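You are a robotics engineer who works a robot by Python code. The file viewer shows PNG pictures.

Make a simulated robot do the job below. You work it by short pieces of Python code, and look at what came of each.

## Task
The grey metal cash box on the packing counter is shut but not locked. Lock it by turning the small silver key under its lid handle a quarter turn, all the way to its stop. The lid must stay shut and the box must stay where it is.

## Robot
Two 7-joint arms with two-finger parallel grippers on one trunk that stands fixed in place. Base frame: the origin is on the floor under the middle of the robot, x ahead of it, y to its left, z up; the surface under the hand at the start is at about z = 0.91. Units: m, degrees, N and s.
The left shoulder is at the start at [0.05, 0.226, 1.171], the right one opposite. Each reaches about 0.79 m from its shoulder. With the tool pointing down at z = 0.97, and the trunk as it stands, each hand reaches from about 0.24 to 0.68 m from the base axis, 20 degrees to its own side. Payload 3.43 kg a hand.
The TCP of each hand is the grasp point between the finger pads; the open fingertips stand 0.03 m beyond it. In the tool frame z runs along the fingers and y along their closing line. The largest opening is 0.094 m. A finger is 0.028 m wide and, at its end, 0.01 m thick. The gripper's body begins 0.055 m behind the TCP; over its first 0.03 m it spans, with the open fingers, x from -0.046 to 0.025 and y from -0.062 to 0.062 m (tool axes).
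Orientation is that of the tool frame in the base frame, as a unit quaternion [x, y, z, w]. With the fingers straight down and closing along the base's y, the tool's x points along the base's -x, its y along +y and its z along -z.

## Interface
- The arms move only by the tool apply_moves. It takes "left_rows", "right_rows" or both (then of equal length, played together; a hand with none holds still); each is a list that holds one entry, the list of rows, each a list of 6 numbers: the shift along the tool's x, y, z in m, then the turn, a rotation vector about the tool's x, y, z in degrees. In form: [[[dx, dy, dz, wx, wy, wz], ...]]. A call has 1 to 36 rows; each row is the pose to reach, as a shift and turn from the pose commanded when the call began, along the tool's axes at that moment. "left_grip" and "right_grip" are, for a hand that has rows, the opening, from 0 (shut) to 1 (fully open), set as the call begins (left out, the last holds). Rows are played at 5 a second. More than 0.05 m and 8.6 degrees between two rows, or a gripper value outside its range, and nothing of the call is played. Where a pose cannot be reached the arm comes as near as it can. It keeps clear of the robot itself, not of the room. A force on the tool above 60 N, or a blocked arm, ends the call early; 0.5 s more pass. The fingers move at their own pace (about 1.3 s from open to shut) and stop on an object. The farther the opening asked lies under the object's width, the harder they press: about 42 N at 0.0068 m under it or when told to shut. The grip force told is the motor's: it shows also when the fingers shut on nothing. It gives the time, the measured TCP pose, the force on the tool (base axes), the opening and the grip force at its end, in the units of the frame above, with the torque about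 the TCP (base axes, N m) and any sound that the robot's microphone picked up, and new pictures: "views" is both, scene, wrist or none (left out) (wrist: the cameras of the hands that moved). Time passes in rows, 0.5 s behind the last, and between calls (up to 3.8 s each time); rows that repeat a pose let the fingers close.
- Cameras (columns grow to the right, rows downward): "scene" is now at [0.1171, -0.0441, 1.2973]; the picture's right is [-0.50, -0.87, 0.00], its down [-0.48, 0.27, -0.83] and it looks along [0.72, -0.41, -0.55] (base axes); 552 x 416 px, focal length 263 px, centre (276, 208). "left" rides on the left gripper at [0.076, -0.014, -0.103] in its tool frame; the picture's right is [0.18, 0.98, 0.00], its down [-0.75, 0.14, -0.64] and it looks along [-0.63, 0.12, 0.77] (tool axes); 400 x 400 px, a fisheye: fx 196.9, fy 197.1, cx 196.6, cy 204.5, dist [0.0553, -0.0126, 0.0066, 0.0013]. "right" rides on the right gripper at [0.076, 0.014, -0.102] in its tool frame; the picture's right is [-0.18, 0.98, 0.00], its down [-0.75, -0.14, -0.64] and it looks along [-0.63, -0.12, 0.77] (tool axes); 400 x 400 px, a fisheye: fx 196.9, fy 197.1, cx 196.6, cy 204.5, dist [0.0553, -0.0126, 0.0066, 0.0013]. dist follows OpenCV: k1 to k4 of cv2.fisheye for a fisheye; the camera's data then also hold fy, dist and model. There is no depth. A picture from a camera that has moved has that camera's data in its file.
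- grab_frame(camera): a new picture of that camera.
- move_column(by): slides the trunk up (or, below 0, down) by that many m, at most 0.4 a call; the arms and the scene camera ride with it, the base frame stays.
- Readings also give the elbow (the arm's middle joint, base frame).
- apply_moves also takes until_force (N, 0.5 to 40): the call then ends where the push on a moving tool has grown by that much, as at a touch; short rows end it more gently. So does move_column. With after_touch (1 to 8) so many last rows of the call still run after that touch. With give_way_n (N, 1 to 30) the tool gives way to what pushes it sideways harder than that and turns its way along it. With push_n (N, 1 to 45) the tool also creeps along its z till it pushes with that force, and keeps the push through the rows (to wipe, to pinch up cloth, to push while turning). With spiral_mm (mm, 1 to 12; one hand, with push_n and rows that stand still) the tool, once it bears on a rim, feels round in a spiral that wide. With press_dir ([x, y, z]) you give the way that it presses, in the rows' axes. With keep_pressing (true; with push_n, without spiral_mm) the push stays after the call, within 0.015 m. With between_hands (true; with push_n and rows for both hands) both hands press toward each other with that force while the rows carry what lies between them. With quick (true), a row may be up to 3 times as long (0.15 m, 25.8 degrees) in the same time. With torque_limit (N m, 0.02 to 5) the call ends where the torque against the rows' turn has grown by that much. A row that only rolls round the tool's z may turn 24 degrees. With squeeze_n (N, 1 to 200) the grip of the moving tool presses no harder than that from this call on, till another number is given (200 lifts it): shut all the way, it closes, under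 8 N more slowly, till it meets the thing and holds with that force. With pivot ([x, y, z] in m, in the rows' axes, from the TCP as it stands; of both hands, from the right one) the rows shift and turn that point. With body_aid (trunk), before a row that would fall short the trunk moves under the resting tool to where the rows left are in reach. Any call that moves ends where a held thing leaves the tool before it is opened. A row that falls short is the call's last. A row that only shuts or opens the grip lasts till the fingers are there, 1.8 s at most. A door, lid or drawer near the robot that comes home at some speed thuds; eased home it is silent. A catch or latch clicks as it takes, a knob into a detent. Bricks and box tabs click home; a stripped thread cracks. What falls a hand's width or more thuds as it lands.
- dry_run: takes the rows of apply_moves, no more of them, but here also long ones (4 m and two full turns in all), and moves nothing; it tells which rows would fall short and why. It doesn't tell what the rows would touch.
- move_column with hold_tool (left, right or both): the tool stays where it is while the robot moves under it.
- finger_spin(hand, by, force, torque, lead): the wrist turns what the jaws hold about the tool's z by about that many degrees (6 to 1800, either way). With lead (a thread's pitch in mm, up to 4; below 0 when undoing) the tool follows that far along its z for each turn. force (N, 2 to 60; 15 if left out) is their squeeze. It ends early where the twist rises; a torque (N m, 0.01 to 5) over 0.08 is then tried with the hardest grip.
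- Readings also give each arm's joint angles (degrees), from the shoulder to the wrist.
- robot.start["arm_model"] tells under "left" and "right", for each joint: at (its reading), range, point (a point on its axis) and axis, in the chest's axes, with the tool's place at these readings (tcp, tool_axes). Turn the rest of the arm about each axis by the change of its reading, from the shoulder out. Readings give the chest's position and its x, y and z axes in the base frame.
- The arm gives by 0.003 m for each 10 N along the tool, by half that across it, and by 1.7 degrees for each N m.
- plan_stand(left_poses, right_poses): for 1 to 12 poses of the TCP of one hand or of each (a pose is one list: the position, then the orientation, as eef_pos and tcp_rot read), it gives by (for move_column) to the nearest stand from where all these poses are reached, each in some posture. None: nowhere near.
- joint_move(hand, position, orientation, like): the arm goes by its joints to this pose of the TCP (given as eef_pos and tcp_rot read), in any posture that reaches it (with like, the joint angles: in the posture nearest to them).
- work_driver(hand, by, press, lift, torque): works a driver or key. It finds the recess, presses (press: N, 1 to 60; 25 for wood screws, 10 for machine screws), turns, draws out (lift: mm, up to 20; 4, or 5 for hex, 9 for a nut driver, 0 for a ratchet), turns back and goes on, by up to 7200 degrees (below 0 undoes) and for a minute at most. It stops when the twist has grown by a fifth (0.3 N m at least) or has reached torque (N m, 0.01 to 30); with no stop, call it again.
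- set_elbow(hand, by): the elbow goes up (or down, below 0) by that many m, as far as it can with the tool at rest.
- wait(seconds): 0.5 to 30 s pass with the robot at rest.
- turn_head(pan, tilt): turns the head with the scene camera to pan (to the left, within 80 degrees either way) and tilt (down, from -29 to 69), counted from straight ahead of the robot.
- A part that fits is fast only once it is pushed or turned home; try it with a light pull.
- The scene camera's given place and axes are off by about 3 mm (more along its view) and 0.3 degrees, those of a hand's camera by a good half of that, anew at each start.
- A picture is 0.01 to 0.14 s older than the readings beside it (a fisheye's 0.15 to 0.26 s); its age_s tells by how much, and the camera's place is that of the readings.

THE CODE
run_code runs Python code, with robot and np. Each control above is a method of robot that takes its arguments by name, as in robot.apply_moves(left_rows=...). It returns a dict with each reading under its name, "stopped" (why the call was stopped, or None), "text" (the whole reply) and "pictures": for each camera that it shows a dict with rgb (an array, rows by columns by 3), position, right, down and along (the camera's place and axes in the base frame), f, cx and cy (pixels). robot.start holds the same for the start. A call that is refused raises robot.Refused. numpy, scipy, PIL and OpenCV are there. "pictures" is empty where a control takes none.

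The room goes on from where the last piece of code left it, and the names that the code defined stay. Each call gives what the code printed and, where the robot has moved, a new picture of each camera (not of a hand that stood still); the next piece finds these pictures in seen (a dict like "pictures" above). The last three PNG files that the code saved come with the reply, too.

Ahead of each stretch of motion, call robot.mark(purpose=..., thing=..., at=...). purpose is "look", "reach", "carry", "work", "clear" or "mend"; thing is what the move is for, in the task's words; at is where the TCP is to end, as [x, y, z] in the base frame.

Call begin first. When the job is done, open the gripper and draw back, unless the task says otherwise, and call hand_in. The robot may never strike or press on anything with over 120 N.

Request:
begin()

```text
The code runs in /workdir/runs/start0.
time: 0.0
left_eef_pos: [0.4095, -0.0027, 1.1941]
left_tcp_rot: [0.0, 1.0, 0.0, 0.001]
left_ft_force: [-0.6, -0.2, 0.6]
left_torque: [-0.01, -0.01, -0.02]
left_width: 0.0942
left_finger_force: 0.1
left_joint angles: [114.6, 11.6, -81.9, 82.6, -67.0, 105.1, -104.1]
left_elbow: [0.3228, 0.269, 1.3012]
right_eef_pos: [0.2423, -0.3307, 1.1746]
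right_tcp_rot: [0.0, 1.0, 0.0, 0.0]
right_ft_force: [-0.6, -0.6, 0.5]
right_torque: [0.0, -0.03, -0.03]
right_width: 0.0938
right_finger_force: 0.0
right_joint angles: [25.0, 112.8, 10.1, 129.4, -50.0, 102.2, -139.3]
right_elbow: [0.0166, -0.5046, 1.2862]
trunk travel left (down, up): [-0.199, 0.068]
chest position: [0.0, 0.0002, 1.171]
chest axes: [[1.0, 0.0, 0.0], [0.0, 1.0, 0.0], [0.0, 0.0, 1.0]]
head pan, tilt: [-29.8, 33.6]
at 0 s; pictures: scene, right, left
```

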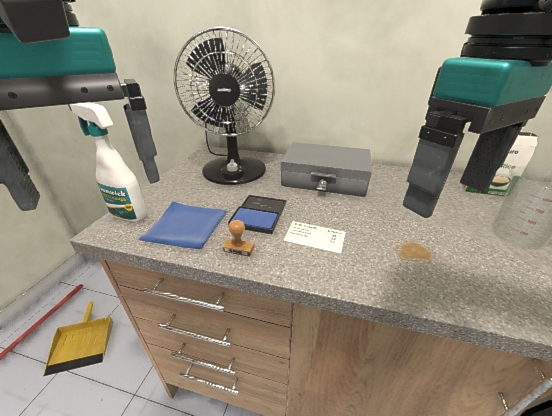

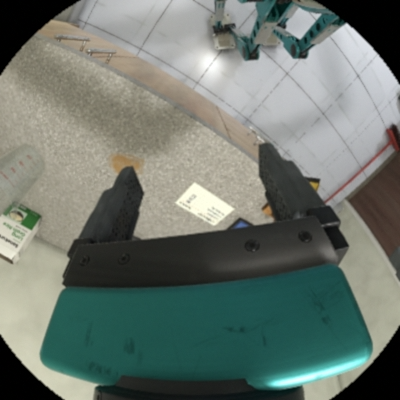

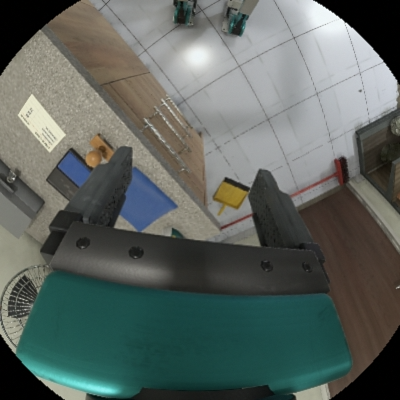

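```python
from PIL import Image
import cv2
S=robot.start
print(S.keys())
P=S['pictures']
for k,v in P.items():
    print(k,{a:(b if a!='rgb' else b.shape) for a,b in v.items()})
def crop(p,x0,y0,x1,y1,s,name):
    im=Image.fromarray(p['rgb']).crop((x0,y0,x1,y1)).resize(((x1-x0)*s,(y1-y0)*s),Image.BICUBIC); im.save(name)
crop(P['scene'],265,130,385,220,8,'a.png')
crop(P['left'],0,140,80,250,8,'b.png')
crop(P['scene'],0,0,552,416,2,'c.png')
print(S['arm_model'])
```

```text
dict_keys(['stopped', 'text', 'time', 'left_eef_pos', 'left_tcp_rot', 'left_ft_force', 'left_torque', 'left_width', 'left_finger_force', 'left_joint angles', 'left_elbow', 'right_eef_pos', 'right_tcp_rot', 'right_ft_force', 'right_torque', 'right_width', 'right_finger_force', 'right_joint angles', 'right_elbow', 'trunk travel left (down, up)', 'chest position', 'chest axes', 'head pan, tilt', 'pictures', 'arm_model'])
scene {'position': array([ 0.1171, -0.0441,  1.2973]), 'right': array([-0.4963, -0.8681,  0.    ]), 'down': array([-0.4804,  0.2747, -0.8329]), 'along': array([ 0.7231, -0.4134, -0.5534]), 'f': 262.7, 'cx': 276.0, 'cy': 208.0, 'age_s': 0.03, 'rgb': (416, 552, 3)}
right {'position': array([ 0.166 , -0.3167,  1.2757]), 'right': array([ 0.1832,  0.983 , -0.0012]), 'down': array([ 0.7535, -0.1396,  0.6425]), 'along': array([ 0.6314, -0.1186, -0.7664]), 'f': 196.9, 'cx': 196.6, 'cy': 204.5, 'fy': 197.1, 'dist': array([ 0.0553, -0.0126,  0.0066,  0.0013]), 'model': 'fisheye', 'age_s': 0.23, 'rgb': (400, 400, 3)}
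left {'position': array([ 0.3328, -0.0157,  1.2971]), 'right': array([-1.843e-01,  9.829e-01,  1.000e-04]), 'down': array([0.7526, 0.1412, 0.6431]), 'along': array([ 0.6322,  0.1185, -0.7658]), 'f': 196.9, 'cx': 196.6, 'cy': 204.5, 'fy': 197.1, 'dist': array([ 0.0553, -0.0126,  0.0066,  0.0013]), 'model': 'fisheye', 'age_s': 0.214, 'rgb': (400, 400, 3)}
{'left': {'at': [114.64, 11.56, -81.93, 82.63, -67.02, 105.11, -104.11], 'range': [[-66.0, 170.0], [-23.0, 147.0], [-147.0, 147.0], [2.0, 144.0], [-164.0, 164.0], [-115.0, 115.0], [-172.0, 172.0]], 'point': [[0.05, 0.1612, 0.0], [0.05, 0.2256, 0.0], [0.1312, 0.2439, 0.0372], [0.323, 0.2671, 0.1283], [0.3624, 0.1855, 0.1604], [0.4094, -0.0017, 0.2126], [0.4095, -0.0017, 0.1576]], 'axis': [[0.0, -1.0, 0.0], [-0.417, 0.0, 0.9089], [-0.8905, -0.2003, -0.4085], [0.4384, -0.1375, -0.8882], [-0.235, 0.9363, -0.2609], [0.9698, 0.2438, 0.0014], [-0.0015, 0.0, 1.0]], 'slides': [False, False, False, False, False, False, False], 'tcp': [0.4097, -0.0017, 0.0226], 'tool_axes': [[-1.0, 0.0, -0.0015], [0.0, 1.0, 0.0], [0.0015, 0.0, -1.0]]}, 'right': {'at': [25.04, 112.77, 10.08, 129.42, -49.98, 102.23, -139.3], 'range': [[-66.0, 170.0], [-23.0, 147.0], [-147.0, 147.0], [2.0, 144.0], [-164.0, 164.0], [-115.0, 115.0], [-172.0, 172.0]], 'point': [[0.05, -0.1612, 0.0], [0.05, -0.2256, 0.0], [0.0351, -0.3097, 0.032], [0.0167, -0.5044, 0.1178], [0.0943, -0.4578, 0.1503], [0.2423, -0.3302, 0.1927], [0.2423, -0.3302, 0.1377]], 'axis': [[0.0, -1.0, 0.0], [-0.906, 0.0, -0.4232], [-0.1638, -0.9221, 0.3507], [-0.5428, 0.3811, 0.7484], [0.7404, 0.6378, 0.2122], [-0.6527, 0.7576, 0.0], [0.0003, 0.0002, -1.0]], 'slides': [False, False, False, False, False, False, False], 'tcp': [0.2424, -0.3302, 0.0027], 'tool_axes': [[-1.0, -0.0007, -0.0003], [-0.0007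, 1.0, 0.0002], [0.0003, 0.0002, -1.0]]}}
at 0 s; pictures: a.png, b.png, c.png
```

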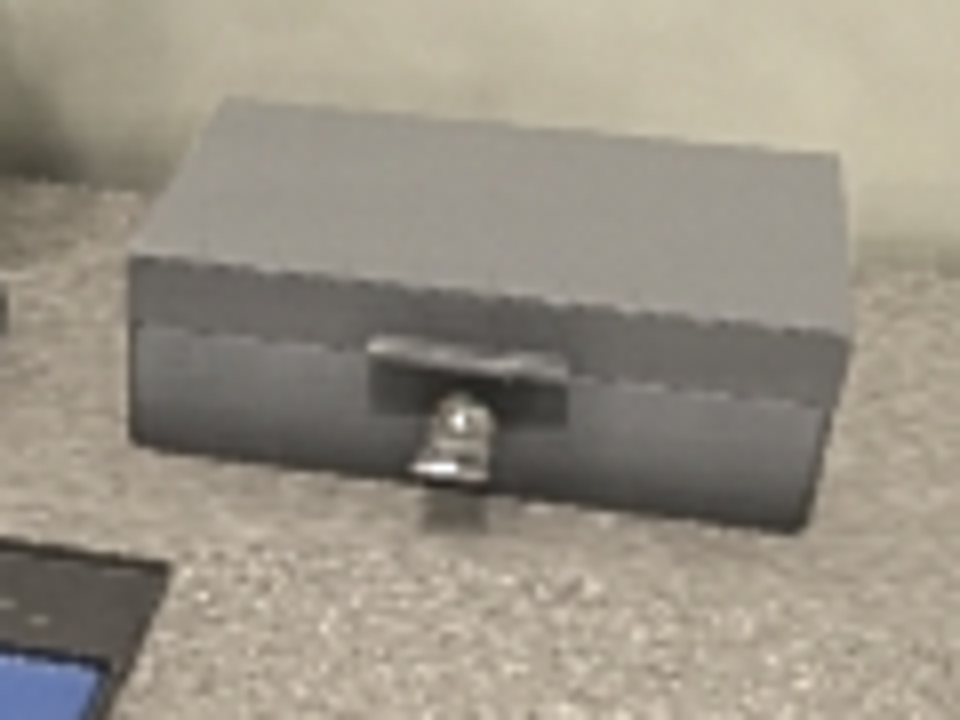

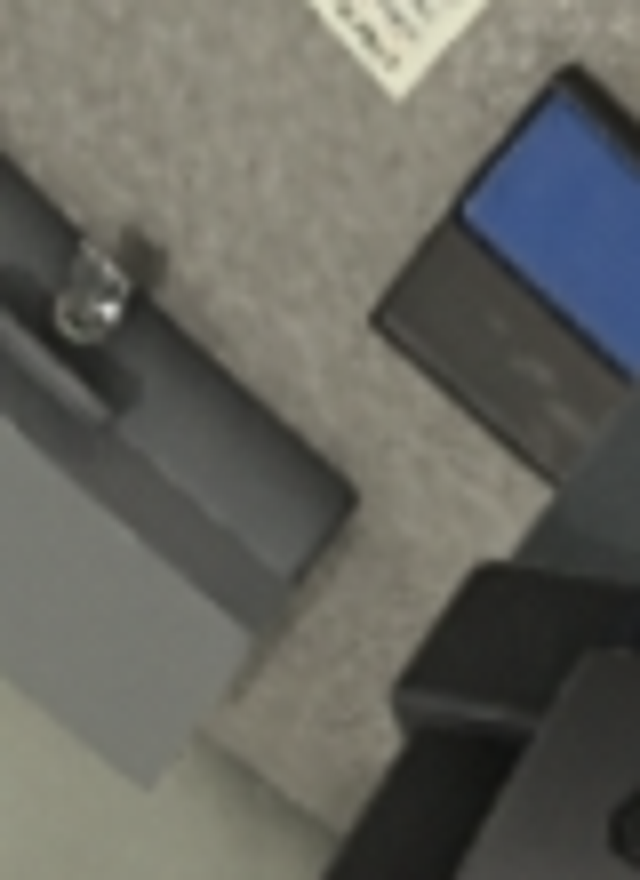

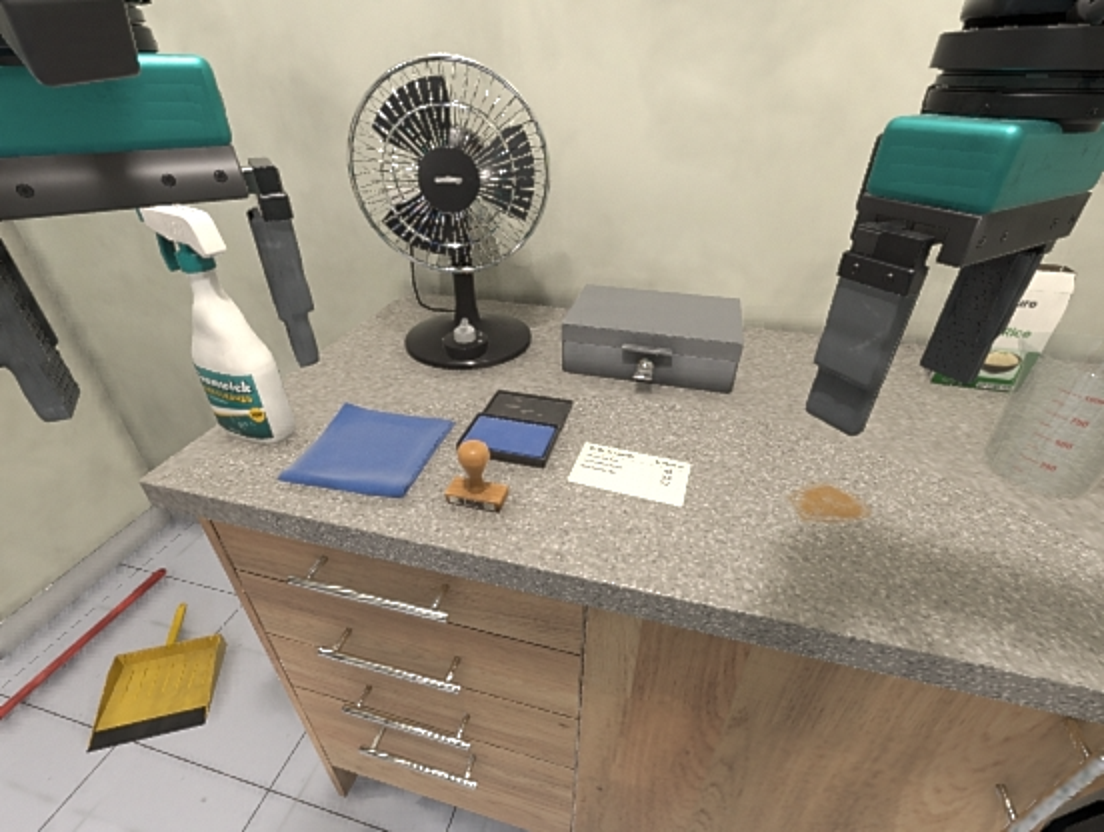

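```python
from scipy.spatial.transform import Rotation as Rot
np.set_printoptions(precision=4,suppress=True)
def ray(p,u,v):
    if p.get('model')=='fisheye':
        K=np.array([[p['f'],0,p['cx']],[0,p['fy'],p['cy']],[0,0,1]])
        xd=(u-p['cx'])/p['f']; yd=(v-p['cy'])/p['fy']; td=np.hypot(xd,yd); t=td;k=p['dist']
        for i in range(30):
            t=td/(1+k[0]*t**2+k[1]*t**4+k[2]*t**6+k[3]*t**8)
        d=np.array([np.sin(t)*xd/td,np.sin(t)*yd/td,np.cos(t)])
    else:
        d=np.array([(u-p['cx'])/p['f'],(v-p['cy'])/p['f'],1])
    d=d[0]*p['right']+d[1]*p['down']+d[2]*p['along']
    return np.array(p['position']),d/np.linalg.norm(d)
def proj(p,X):
    d=np.array(X)-p['position']; x,y,z=d@p['right'],d@p['down'],d@p['along']
    if p.get('model')=='fisheye':
        r=np.hypot(x,y);t=np.arctan2(r,z);k=p['dist'];td=t*(1+k[0]*t**2+k[1]*t**4+k[2]*t**6+k[3]*t**8)
        return np.array([p['cx']+p['f']*td*x/r,p['cy']+p['fy']*td*y/r])
    return np.array([p['cx']+p['f']*x/z,p['cy']+p['f']*y/z])
def onz(p,u,v,z):
    o,d=ray(p,u,v);return o+d*(z-o[2])/d[2]
def tri(*obs):
    A=np.zeros((3,3));b=np.zeros(3);rs=[]
    for p,u,v in obs:
        o,d=ray(p,u,v);M=np.eye(3)-np.outer(d,d);A+=M;b+=M@o;rs.append((o,M))
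    X=np.linalg.solve(A,b);return X,[round(float(np.linalg.norm(M@(X-o))),4) for o,M in rs]
sc,lf,rt=P['scene'],P['left'],P['right']
A=lambda x,y:(sc,265+x/8-.5,130+y/8-.5)
B=lambda x,y:(lf,x/8-.5,140+y/8-.5)
print('front left bottom',tri(A(131,442),B(358,500)))
print('front left top',tri(A(130,254),B(250,636)))
print('back left top',tri(A(226,98),B(150,790)))
print('handle left',tri(A(370,345),B(110,415)))
print('key',tri(A(452,468),B(105,270)))
print('lock',tri(A(462,415),B(85,315)))
for n,(x,y) in dict(flb=(131,442),frb=(806,533)).items(): print(n,onz(*A(x,y),0.91))
for n,(x,y) in dict(flt=(130,254),frt=(850,335),blt=(226,98),brt=(838,156)).items(): print(n,onz(*A(x,y),0.985))
for n,(x,y) in dict(edge0=(142,484),edge1=(1100,698),paper0=(570,480),paper1=(684,503),paper2=(691,463),paper3=(586,443),stamp=(476,500),pad1=(545,466),pad2=(573,400)).items(): print(n,onz(sc,x/2-.5,y/2-.5,0.91))
crop(lf,0,70,130,200,7,'a.png');crop(rt,150,150,280,250,7,'b.png');crop(sc,220,185,360,265,7,'c.png')
```

```text
front left bottom (array([ 0.7201, -0.407 ,  0.9165]), [0.002, 0.002])
front left top (array([ 0.7118, -0.4005,  0.9975]), [0.0018, 0.0018])
back left top (array([ 0.829 , -0.5157,  0.997 ]), [0.0006, 0.0006])
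handle left (array([ 0.6454, -0.4573,  0.974 ]), [0.0006, 0.0006])
key (array([ 0.6092, -0.4699,  0.941 ]), [0.0012, 0.0012])
lock (array([ 0.6265, -0.4857,  0.9473]), [0.0011, 0.0011])
flb [ 0.7278 -0.4105  0.91  ]
frb [ 0.5498 -0.5853  0.91  ]
flt [ 0.7334 -0.4125  0.985 ]
frt [ 0.5535 -0.5903  0.985 ]
blt [ 0.8562 -0.5335  0.985 ]
brt [ 0.6753 -0.7118  0.985 ]
edge0 [0.7337 0.1325 0.91  ]
edge1 [ 0.0975 -0.4979  0.91  ]
paper0 [ 0.5021 -0.2863  0.91  ]
paper1 [ 0.4095 -0.3725  0.91  ]
paper2 [ 0.4576 -0.4259  0.91  ]
paper3 [ 0.5523 -0.34    0.91  ]
stamp [ 0.5242 -0.1814  0.91  ]
pad1 [ 0.538 -0.274  0.91 ]
pad2 [ 0.6466 -0.3791  0.91  ]
at 0 s; pictures: a.png, b.png, c.png
```

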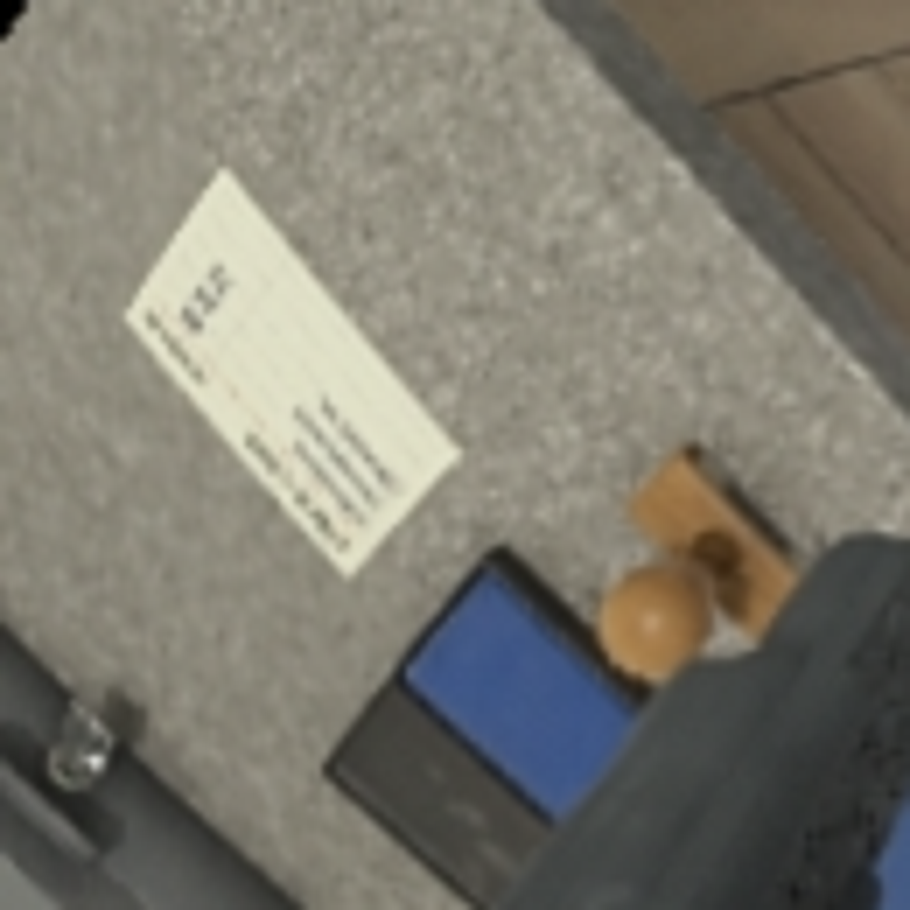

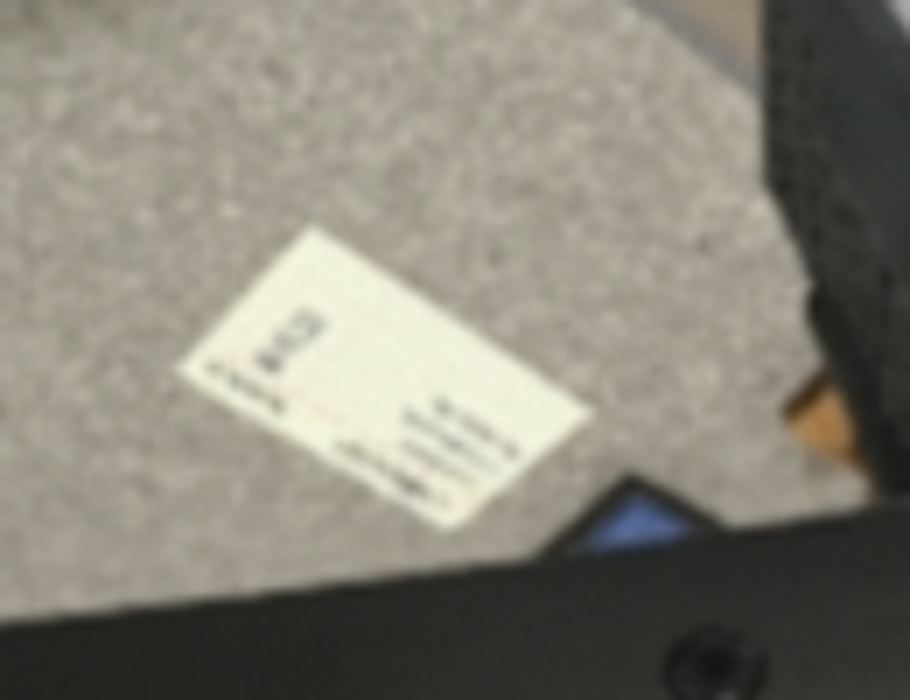

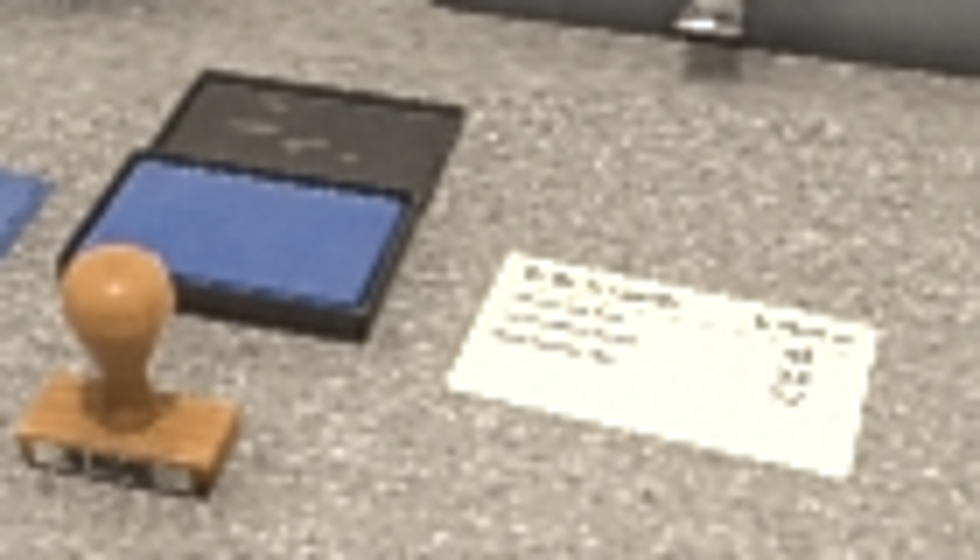

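```python
L=lambda x,y:(lf,x/7-.5,70+y/7-.5)
Rr=lambda x,y:(rt,150+x/7-.5,150+y/7-.5)
C=lambda x,y:(sc,220+x/7-.5,185+y/7-.5)
for a,b,c in [((463,454),(597,411),(446,386)),((224,166),(312,225),(848,477)),((123,317),(174,371),(880,327)),((349,579),(449,532),(511,252))]:
    print(tri(L(*a),Rr(*b),C(*c)))
    print('   nohalf',tri(*[(p,u+.5,v+.5) for p,u,v in (L(*a),Rr(*b),C(*c))]))
def avg(cam,n=8):
    fs=[robot.grab_frame(camera=cam)['pictures'][cam] for i in range(n)]
    p=dict(fs[-1]);p['rgb']=np.mean([f['rgb'].astype(float) for f in fs],0).round().astype(np.uint8);return p
sc0=avg('scene');lf0=avg('left')
crop(sc0,300,162,345,202,20,'a.png');crop(lf0,0,160,35,200,20,'b.png')
```

```text
(array([ 0.5008, -0.2828,  0.9105]), [0.0025, 0.0037, 0.0013])
   nohalf (array([ 0.5015, -0.2824,  0.9101]), [0.0029, 0.0029, 0.0012])
(array([ 0.4052, -0.3676,  0.9097]), [0.002, 0.0031, 0.0013])
   nohalf (array([ 0.406 , -0.3675,  0.9088]), [0.0023, 0.0024, 0.0009])
(array([ 0.4555, -0.4261,  0.9095]), [0.002, 0.0031, 0.0014])
   nohalf (array([ 0.4565, -0.4261,  0.9086]), [0.0023, 0.0022, 0.0009])
(array([ 0.5529, -0.3423,  0.9091]), [0.002, 0.003, 0.0018])
   nohalf (array([ 0.5537, -0.3419,  0.9087]), [0.0021, 0.002, 0.0005])
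at 0 s; pictures: a.png, b.png
```

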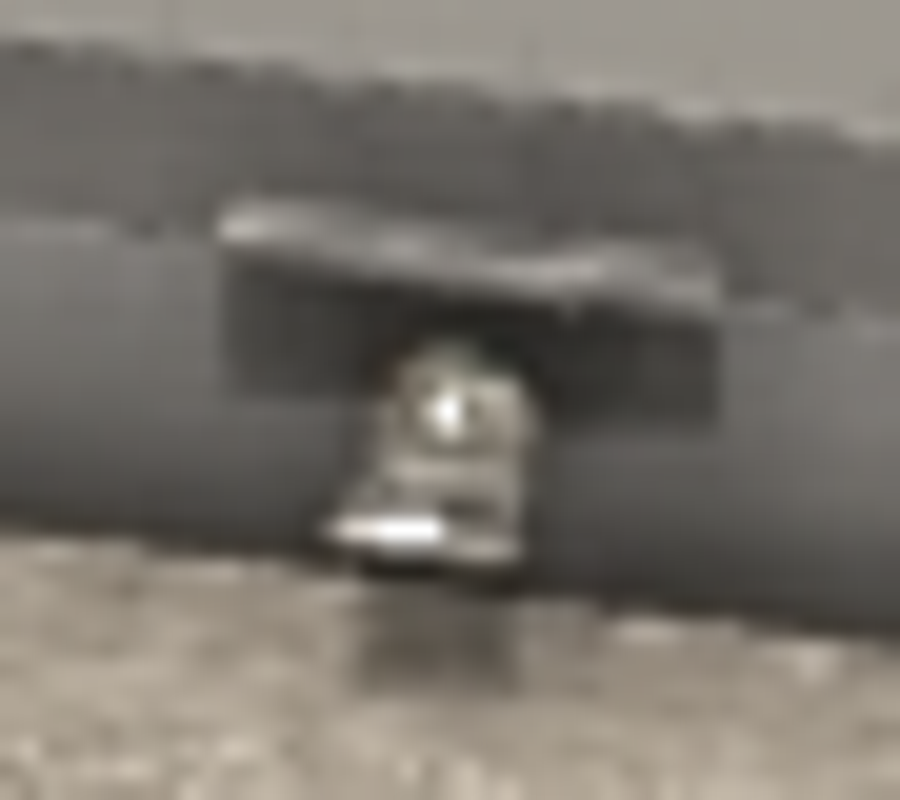

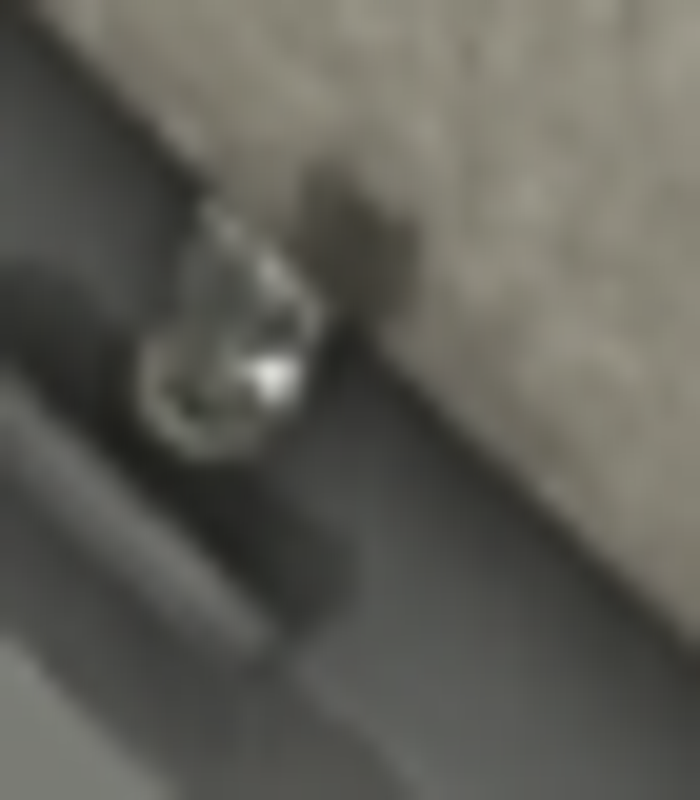

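```python
FL=onz(*A(131,442),0.9095);FR=onz(*A(806,533),0.9095)
u=(FL-FR);print('width',np.linalg.norm(u));u/=np.linalg.norm(u);Z=np.array([0,0,1.]);n=np.cross(u,Z);print(u,n)
F0=(FL+FR)/2
def onplane(p,a,b,X0,N):
    o,d=ray(p,a,b);return o+d*((X0-o)@N)/(d@N)
def bf(X): return np.array([(X-F0)@u,-(X-F0)@n,X[2]])
D=lambda x,y:(sc0,300+x/20-.5,162+y/20-.5)
E=lambda x,y:(lf0,x/20-.5,160+y/20-.5)
lk=onplane(*D(460,425),F0-0.004*n,n);print('lock',lk,bf(lk))
print('lock L',bf(onplane(*E(215,385),F0-0.004*n,n)))
for q in [(330,528),(522,553),(385,465)]: print('bow',bf(onz(*D(*q),lk[2])))
for q in [(205,200),(325,315)]: print('bowL',bf(onz(*E(*q),lk[2])))
for q in [(355,685),(515,700)]: print('shadow',bf(onz(*D(*q),0.9095)))
def Rtool(alpha,roll):
    a=np.radians(alpha);z=n*np.cos(a)-Z*np.sin(a);y=u.copy();x=np.cross(y,z)
    return Rot.from_rotvec(n*np.radians(roll))*Rot.from_matrix(np.c_[x,y,z])   # roll>0: clockwise as seen facing the box
def rows_from(p0,R0,poses):
    return [[list(map(float,np.r_[R0.inv().apply(p-p0),(R0.inv()*R).as_rotvec(degrees=True)])) for p,R in poses]]
K=lk-0.02*n
cur=(np.array(S['right_eef_pos']),Rot.from_quat(S['right_tcp_rot']))
def pose(alpha,roll,back): 
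    R=Rtool(alpha,roll);return (K-R.apply([0,0,back]),R)
ps=[pose(55,0,.10),pose(55,0,.024),pose(55,25,.024),pose(55,50,.024),pose(55,0,.024),pose(55,-25,.024),pose(55,-50,.024)]
print(ps[0][0],Rtool(55,0).as_matrix())
print(robot.dry_run(right_rows=rows_from(*cur,ps))['text'])
```

```text
width 0.24983797858422077
[0.7135 0.7007 0.    ] [ 0.7007 -0.7135  0.    ]
lock [ 0.6362 -0.4962  0.9367] [-0.0007  0.004   0.9367]
lock L [-0.0032  0.004   0.9363]
bow [0.0129 0.0395 0.9367]
bow [-0.0139  0.0393  0.9367]
bow [0.008  0.019  0.9367]
bowL [-0.0168  0.0367  0.9367]
bowL [0.0075 0.0371 0.9367]
shadow [0.0076 0.0352 0.9095]
shadow [-0.015   0.0332  0.9095]
[ 0.582  -0.441   1.0187] [[-0.5739  0.7135  0.4019]
 [ 0.5845  0.7007 -0.4092]
 [-0.5736  0.     -0.8192]]
right hand would fall short: row 4, 5, 6, 7 (row 4: joint 1 at its end (1 is at the shoulder); short by 0.002 m and 5.0 degrees; another posture of the arm reaches the last pose; with body_aid the robot looks for a place from which the rows are in reach)
at 0 s; pictures: scene
```

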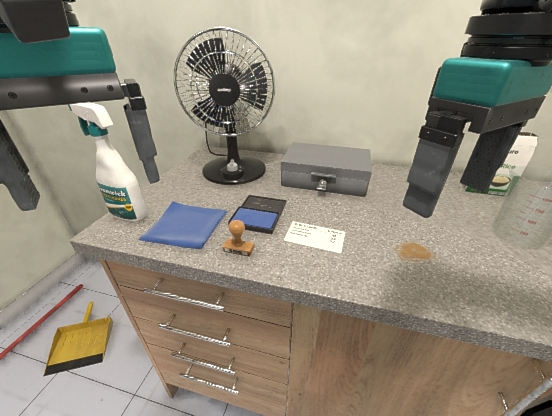

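```python
from scipy.optimize import least_squares
AM=S['arm_model']['right']
def fk(q,dz=0,AM=AM):
    T=np.eye(4);pts=[]
    for i in range(7):
        p=np.array(AM['point'][i]);a=np.array(AM['axis'][i]);R=Rot.from_rotvec(a/np.linalg.norm(a)*np.radians(q[i]-AM['at'][i])).as_matrix()
        pts.append(T[:3,:3]@p+T[:3,3]+[0,0,1.171+dz])
        M=np.eye(4);M[:3,:3]=R;M[:3,3]=p-R@p;T=T@M
    return T[:3,:3]@AM['tcp']+T[:3,3]+[0,0,1.171+dz],Rot.from_matrix(T[:3,:3]@np.array(AM['tool_axes']).T),pts
rng=np.array(AM['range'])
def ik(p,R,q0,dz=0):
    def f(q):
        a,b,_=fk(q,dz);return np.r_[(a-p)*1000,(R.inv()*b).as_rotvec(degrees=True)*3,(q-q0)*0.01]
    r=least_squares(f,np.clip(q0,rng[:,0]+2.1,rng[:,1]-2.1),bounds=(rng[:,0]+2,rng[:,1]-2));return r.x,np.linalg.norm(r.fun[:6])
for al in (45,55):
  for dz in (0,-0.08):
    print('alpha',al,'dz',dz)
    q0=np.array(AM['at']);tp,tR=pose(al,0,.024)
    for s in np.linspace(0,1,8)[1:]:
        q0,e=ik(cur[0]+(tp-cur[0])*s,cur[1]*Rot.from_rotvec((cur[1].inv()*tR).as_rotvec()*s),q0,dz)
    print(0,q0.round(),round(e,1),fk(q0,dz)[2][3])
    for sg in (1,-1):
        q=q0
        for r in (15,30,45,55):
            q,e=ik(*pose(al,sg*r,.024),q,dz)
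            if r>=45:print(sg*r,q.round(),round(e,1),fk(q,dz)[2][3])
for al in (40,45,50,55):
    for seq in ([20,40,20,0,-25,-50,-25,0,8],[-25,-50,-25,0,20,40,20,0,-8]):
        ps=[pose(al,0,.10),pose(al,0,.024)]+[pose(al,r,.024) for r in seq]
        print(al,seq,robot.dry_run(right_rows=rows_from(*cur,ps))['text'])
```

```text
alpha 45 dz 0
0 [ -64.  143.   22.   76. -111.   41.  -78.] 0.0 [ 0.2805 -0.4021  1.2628]
45 [ -64.  121.   28.   85. -162.   19.  -20.] 11.6 [ 0.2055 -0.4813  1.2273]
55 [ -64.  117.   31.   85. -162.   15.  -17.] 29.5 [ 0.1913 -0.4907  1.2208]
-45 [ -64.  145.   26.   79. -114.   63. -107.] 66.2 [ 0.2861 -0.3928  1.2661]
-55 [ -64.  145.   26.   81. -117.   66. -112.] 81.8 [ 0.2861 -0.3928  1.2661]
alpha 45 dz -0.08
0 [ -52.  143.   20.   78. -101.   45.  -89.] 0.0 [ 0.2576 -0.4022  1.2267]
45 [ -58.  113.   37.   90. -141.   24.  -50.] 0.0 [ 0.1689 -0.5001  1.1479]
55 [ -64.  109.   44.   90. -159.   19.  -31.] 0.0 [ 0.1558 -0.5089  1.1266]
-45 [ -64.  145.   36.   73. -114.   75. -116.] 37.7 [ 0.2868 -0.3903  1.1884]
-55 [ -64.  145.   35.   75. -118.   78. -121.] 52.5 [ 0.2868 -0.3905  1.1883]
alpha 55 dz 0
0 [ -64.  144.   21.   68.  -85.   40. -101.] 0.0 [ 0.2839 -0.3968  1.2643]
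45 [ -64.  121.   27.   79. -159.    4.  -24.] 0.1 [ 0.2037 -0.4826  1.2261]
55 [ -64.  117.   29.   80. -162.    1.  -19.] 19.6 [ 0.1874 -0.4931  1.2186]
-45 [ -64.  145.   27.   75. -104.   64. -113.] 76.0 [ 0.2862 -0.3924  1.2664]
-55 [ -64.  145.   28.   77. -108.   68. -117.] 93.3 [ 0.2862 -0.3923  1.2665]
alpha 55 dz -0.08
0 [ -54.  144.   21.   69.  -79.   47. -109.] 0.0 [ 0.2632 -0.3983  1.2231]
45 [-48. 120.  21.  83. -88.  10. -93.] 0.0 [ 0.1793 -0.4857  1.1823]
55 [-50. 116.  22.  84. -88.   1. -92.] 0.0 [ 0.1684 -0.496   1.1657]
-45 [ -64.  145.   38.   69. -106.   77. -122.] 51.1 [ 0.2869 -0.3899  1.1889]
-55 [ -64.  145.   37.   72. -111.   80. -125.] 67.4 [ 0.2869 -0.39    1.1888]
40 [20, 40, 20, 0, -25, -50, -25, 0, 8] right hand would fall short: row 4, 7, 8, 9, 10 (row 4: joint 1, 5 at its end (1 is at the shoulder); short by 0.002 m and 3.0 degrees; another posture of the arm reaches the last pose; with body_aid the robot looks for a place from which the rows are in reach)
40 [-25, -50, -25, 0, 20, 40, 20, 0, -8] right hand would fall short: row 3, 4, 5, 6, 8 (row 3: joint 1, 2 at its end (1 is at the shoulder); short by 0.006 m and 16.0 degrees; another posture of the arm reaches the last pose; with body_aid the robot looks for a place from which the rows are in reach)
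45 [20, 40, 20, 0, -25, -50, -25, 0, 8] right hand would fall short: row 7, 8, 9, 10 (row 7: joint 1, 2 at its end (1 is at the shoulder); short by 0.005 m and 16.0 degrees; another posture of the arm reaches the last pose; with body_aid the robot looks for a place from which the rows are in reach)
45 [-25, -50, -25, 0, 20, 40, 20, 0, -8] right hand would fall short: row 3, 4, 5, 6 (row 3: joint 1, 2 at its end (1 is at the shoulder); short by 0.006 m and 16.0 degrees; another posture of the arm reaches the last pose; with body_aid the robot looks for a place from which the rows are in reach)
50 [20, 40, 20, 0, -25, -50, -25, 0, 8] right hand would fall short: row 7, 8, 9, 10 (row 7: joint 1, 2 at its end (1 is at the shoulder); short by 0.007 m and 16.0 degrees; another posture of the arm reaches the last pose; with body_aid the robot looks for a place from which the rows are in reach)
50 [-25, -50, -25, 0, 20, 40, 20, 0, -8] right hand would fall short: row 3, 4, 5, 6 (row 3: joint 1, 2 at its end (1 is at the shoulder); short by 0.006 m and 17.0 degrees; another posture of the arm reaches the last pose; with body_aid the robot looks for a place from which the rows are in reach)
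55 [20, 40, 20, 0, -25, -50, -25, 0, 8] right hand would fall short: row 7, 8, 9, 10 (row 7: joint 1, 2 at its end (1 is at the shoulder); short by 0.006 m and 19.0 degrees; another posture of the arm reaches the last pose; with body_aid the robot looks for a place from which the rows are in reach)
55 [-25, -50, -25, 0, 20, 40, 20, 0, -8] right hand would fall short: row 3, 4, 5, 6 (row 3: joint 1, 2 at its end (1 is at the shoulder); short by 0.007 m and 19.0 degrees; another posture of the arm reaches the last pose; with body_aid the robot looks for a place from which the rows are in reach)
at 0 s; pictures: scene
```

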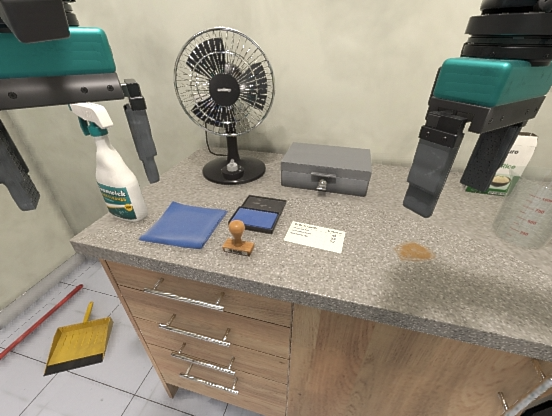

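```python
def marg(q): return np.min(np.minimum(q-rng[:,0],rng[:,1]-q))
rs=np.random.RandomState(0);sol=[]
for i in range(40):
    q,e=ik(*pose(50,0,.024),rs.uniform(rng[:,0],rng[:,1]))
    if e<.5: sol.append(q)
for q0 in sorted(sol,key=lambda q:q[0]):
    out=[]
    for sg in (1,-1):
        q=q0
        for r in (17,34,50): q,e=ik(*pose(50,sg*r,.024),q)
        out.append((round(e,1),round(marg(q)),round(fk(q)[2][3][2],2)))
    print(q0.round(),fk(q0)[2][3].round(2),np.array(out).ravel())
```

```text
[-64. 143.  22.  72.  81. -40.  91.] [ 0.28 -0.4   1.26] [11.7   2.    1.22 79.1   2.    1.27]
[-63. 145.  19.  72. -97.  38. -89.] [ 0.28 -0.39  1.27] [14.6   2.    1.22 79.1   2.    1.27]
[-63. 145.  19.  72.  83. -38.  91.] [ 0.28 -0.39  1.27] [11.7   2.    1.22 79.1   2.    1.27]
[ 44.  23.  -0.  72.  -5. -84.  33.] [ 0.26 -0.34  0.98] [ 0.   40.    0.93  0.   24.    1.05]
[ 44.  26.  -5.  72.  -1. -85.  37.] [ 0.25 -0.36  0.99] [ 0.   43.    0.93  0.   24.    1.05]
[ 44.  17.   7.  72. -12. -83.  28.] [ 0.27 -0.32  0.98] [ 0.   34.    0.93  0.   26.    1.05]
[ 45.  30. -11.  72.   4. -84.  41.] [ 0.25 -0.37  1.  ] [ 0.   48.    0.93  0.   23.    1.06]
[  45.   13.   14.   72.  162.   82. -157.] [ 0.27 -0.3   0.98] [44.2   2.    1.02  0.   15.    1.04]
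[  45.   13.   14.   72.  162.   82. -157.] [ 0.27 -0.3   0.98] [44.2   2.    1.02  0.   15.    1.04]
[ 47.   7.  21.  72. -25. -80.  18.] [ 0.28 -0.27  0.98] [ 0.   26.    0.95  0.   29.    1.04]
[ 48.  39. -26.  72.  16. -83.  50.] [ 0.24 -0.41  1.02] [ 0.   61.    0.96  0.   22.    1.07]
[  49.   40.  -29.   72. -162.   82. -128.] [ 0.24 -0.41  1.03] [ 0.   27.    0.97  0.    2.    1.1 ]
[  49.   40.  -29.   72. -162.   82. -128.] [ 0.24 -0.41  1.03] [ 0.   27.    0.97  0.    2.    1.1 ]
[ 49.   2.  29.  72. -32. -77.  12.] [ 0.29 -0.25  0.99] [ 0.   22.    0.97  0.   29.    1.04]
[  49.    2.   29.   72.  148.   77. -168.] [ 0.29 -0.25  0.99] [44.2   2.    1.02  0.   12.    1.04]
[  51.   -0.   33.   72.  145.   76. -170.] [ 0.3  -0.24  0.99] [44.2   2.    1.02  0.   11.    1.04]
[ 51.  -1.  33.  72. -35. -76.  10.] [ 0.3  -0.23  0.99] [ 0.   20.    0.98  0.   27.    1.04]
[ 51.  -1.  33.  72. -35. -76.  10.] [ 0.3  -0.23  0.99] [ 0.   20.    0.98  0.   27.    1.04]
[ 52.  44. -37.  72.  23. -81.  56.] [ 0.24 -0.43  1.04] [ 0.   61.    1.    0.   22.    1.08]
[ 58.  48. -48.  72.  30. -78.  61.] [ 0.24 -0.44  1.07] [ 0.   61.    1.04  0.   22.    1.09]
[ 73. -16.  76.  72. 114.  54. 170.] [ 0.34 -0.16  1.09] [ 0.    2.    1.11 42.1   2.    1.03]
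[ 73. -16.  76.  72. 114.  54. 170.] [ 0.34 -0.16  1.09] [ 0.    2.    1.11 42.1   2.    1.03]
[ 73. -16.  76.  72. 114.  54. 170.] [ 0.34 -0.16  1.09] [ 0.    2.    1.11 42.1   2.    1.03]
[ 74. -17.  78.  72. -67. -53. -11.] [ 0.34 -0.16  1.1 ] [ 0.   14.    1.1   0.   17.    1.06]
[ 75.  53. -79.  72.  44. -71.  72.] [ 0.24 -0.46  1.12] [ 0.   61.    1.11  0.   25.    1.11]
[ 81. -17.  89.  72. -74. -47. -13.] [ 0.34 -0.15  1.12] [ 0.   15.    1.13  0.   16.    1.07]
[  85.   54.  -96.   72. -129.   66. -103.] [ 0.25 -0.46  1.15] [ 0.   26.    1.13  0.   27.    1.13]
[ 89. -17. 101.  72.  98.  39. 164.] [ 0.35 -0.16  1.16] [ 0.   11.    1.17 42.1   2.    1.03]
[  98.   51. -117.   72. -121.   59.  -98.] [ 0.25 -0.45  1.19] [ 0.   21.    1.14  0.   20.    1.14]
[103. -11. 126.  72.  76.  24. 166.] [ 0.35 -0.19  1.23] [ 0.   13.    1.23 42.1   2.    1.03]
[104.  -9. 129.  72.  71.  22. 167.] [ 0.35 -0.19  1.23] [ 0.   11.    1.23 42.1   2.    1.03]
[104.  -9. 129.  72.  71.  22. 168.] [ 0.35 -0.19  1.23] [ 0.   11.    1.23 42.1   2.    1.03]
[106.  -8. 133.  72.  66.  19. 170.] [ 0.34 -0.2   1.24] [ 0.    9.    1.24 42.1   2.    1.03]
[106.  -8. 133.  72.  66.  19. 170.] [ 0.34 -0.2   1.24] [ 0.    9.    1.24 42.1   2.    1.03]
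[106.  -8. 133.  72.  66.  19. 170.] [ 0.34 -0.2   1.24] [ 0.    9.    1.24 42.1   2.    1.03]
[ 108.   -6.  137.   72. -122.  -17.   -6.] [ 0.34 -0.21  1.25] [0.   7.   1.24 0.   9.   1.11]
[ 109.   45. -139.   72. -110.   50.  -93.] [ 0.27 -0.43  1.23] [ 0.   14.    1.16  0.    3.    1.16]
[ 112.   43. -145.   72.   73.  -47.   88.] [ 0.27 -0.42  1.24] [ 0.   34.    1.16  0.    2.    1.16]
[ 112.   43. -145.   72. -107.   47.  -92.] [ 0.27 -0.42  1.24] [ 0.   13.    1.16  0.    2.    1.16]
at 0 s; pictures: none, as the robot has not moved
```

```python
pp,pR=pose(50,0,.085)
qg,e=ik(pp,pR,np.array([85,56,-96,76,-129,66,-103.]));print(qg,e,pp,fk(qg)[2][3])
qa=np.array(AM['at'])
for s in np.linspace(0,1,11):
    p,R,pts=fk(qa+(qg-qa)*s);print(round(s,1),p,bf(p+R.apply([0,0,.03])),R.apply([0,0,1]).round(2),pts[3].round(2))
print('jug',onz(sc,522,238,.91),'rice',onz(sc,487,194,.91),'fan',onz(sc,234,170,.92))
```

```text
[  90.2003   57.8387  -94.6328   85.1238 -128.8484   75.5791 -100.4969] 0.0005371181146625252 [ 0.5839 -0.4429  1.0018] [ 0.2286 -0.4722  1.1701]
0.0 [ 0.2424 -0.3302  1.1737] [-0.1654  0.3983  1.1437] [ 0.  0. -1.] [ 0.02 -0.5   1.29]
0.1 [ 0.2767 -0.3572  1.1616] [-0.1564  0.3546  1.1318] [ 0.09  0.07 -0.99] [ 0.02 -0.52  1.26]
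0.2 [ 0.3107 -0.3828  1.1428] [-0.1476  0.3119  1.1134] [ 0.16  0.11 -0.98] [ 0.03 -0.52  1.23]
0.3 [ 0.3449 -0.4041  1.1181] [-0.1367  0.272   1.0891] [ 0.22  0.13 -0.97] [ 0.04 -0.53  1.2 ]
0.4 [ 0.3794 -0.4195  1.0897] [-0.1224  0.2358  1.0608] [ 0.25  0.12 -0.96] [ 0.07 -0.53  1.18]
0.5 [ 0.4139 -0.429   1.0601] [-0.1047  0.2035  1.0314] [ 0.28  0.08 -0.96] [ 0.09 -0.53  1.16]
0.6 [ 0.4483 -0.4335  1.0326] [-0.0844  0.1744  1.0039] [ 0.29  0.01 -0.96] [ 0.12 -0.52  1.15]
0.7 [ 0.4824 -0.4352  1.0101] [-0.0627  0.147   0.9817] [ 0.31 -0.08 -0.95] [ 0.15 -0.51  1.15]
0.8 [ 0.5162 -0.4362  0.9956] [-0.0411  0.1195  0.968 ] [ 0.34 -0.19 -0.92] [ 0.18 -0.5   1.15]
0.9 [ 0.55   -0.4385  0.992 ] [-0.0203  0.0904  0.9661] [ 0.39 -0.32 -0.86] [ 0.2  -0.49  1.16]
1.0 [ 0.5839 -0.4429  1.0018] [-0.0007  0.0594  0.9789] [ 0.45 -0.46 -0.77] [ 0.23 -0.47  1.17]
jug [ 0.2386 -0.7577  0.91  ] rice [ 0.3835 -0.9003  0.91  ] fan [ 0.877  -0.3181  0.92  ]
at 0 s; pictures: none, as the robot has not moved
```

```python
pp,pR=pose(50,0,.09)
robot.mark(purpose='reach',thing='small silver key',at=pp.tolist())
r=robot.joint_move(hand='right',position=pp.tolist(),orientation=pR.as_quat().tolist(),like=qg.tolist())
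print(r['text'])
rt1=avg('right');sc1=avg('scene')
print(proj(rt1,K))
c=proj(rt1,K).astype(int)
crop(rt1,c[0]-55,c[1]-55,c[0]+55,c[1]+35,10,'a.png');crop(rt1,0,0,400,400,3,'b.png')
```

```text
time: 3.6
left_eef_pos: [0.4096, -0.0025, 1.194]
left_tcp_rot: [0.0, 1.0, 0.0, 0.001]
left_ft_force: [0.3, 0.3, 0.3]
left_torque: [-0.02, -0.04, 0.0]
left_width: 0.0942
left_finger_force: 0.0
left_joint angles: [114.9, 11.6, -82.2, 82.5, -66.8, 105.0, -104.2]
left_elbow: [0.3207, 0.2666, 1.2998]
right_eef_pos: [0.5822, -0.4404, 1.0066]
right_tcp_rot: [0.363, 0.866, -0.134, 0.315]
right_ft_force: [0.0, 0.0, 0.6]
right_torque: [0.01, 0.01, -0.02]
right_width: 0.0938
right_finger_force: 0.1
right_joint angles: [89.8, 58.0, -93.2, 86.0, -129.3, 77.0, -100.8]
right_elbow: [0.2281, -0.472, 1.1693]
trunk travel left (down, up): [-0.199, 0.068]
chest position: [-0.0009, 0.0004, 1.1704]
chest axes: [[1.0, 0.0, 0.0], [0.0, 1.0, -0.0001], [0.0, 0.0001, 1.0]]
head pan, tilt: [-29.8, 33.6]
[196.3249 142.1152]
at 4 s; pictures: scene, right, a.png, b.png
```

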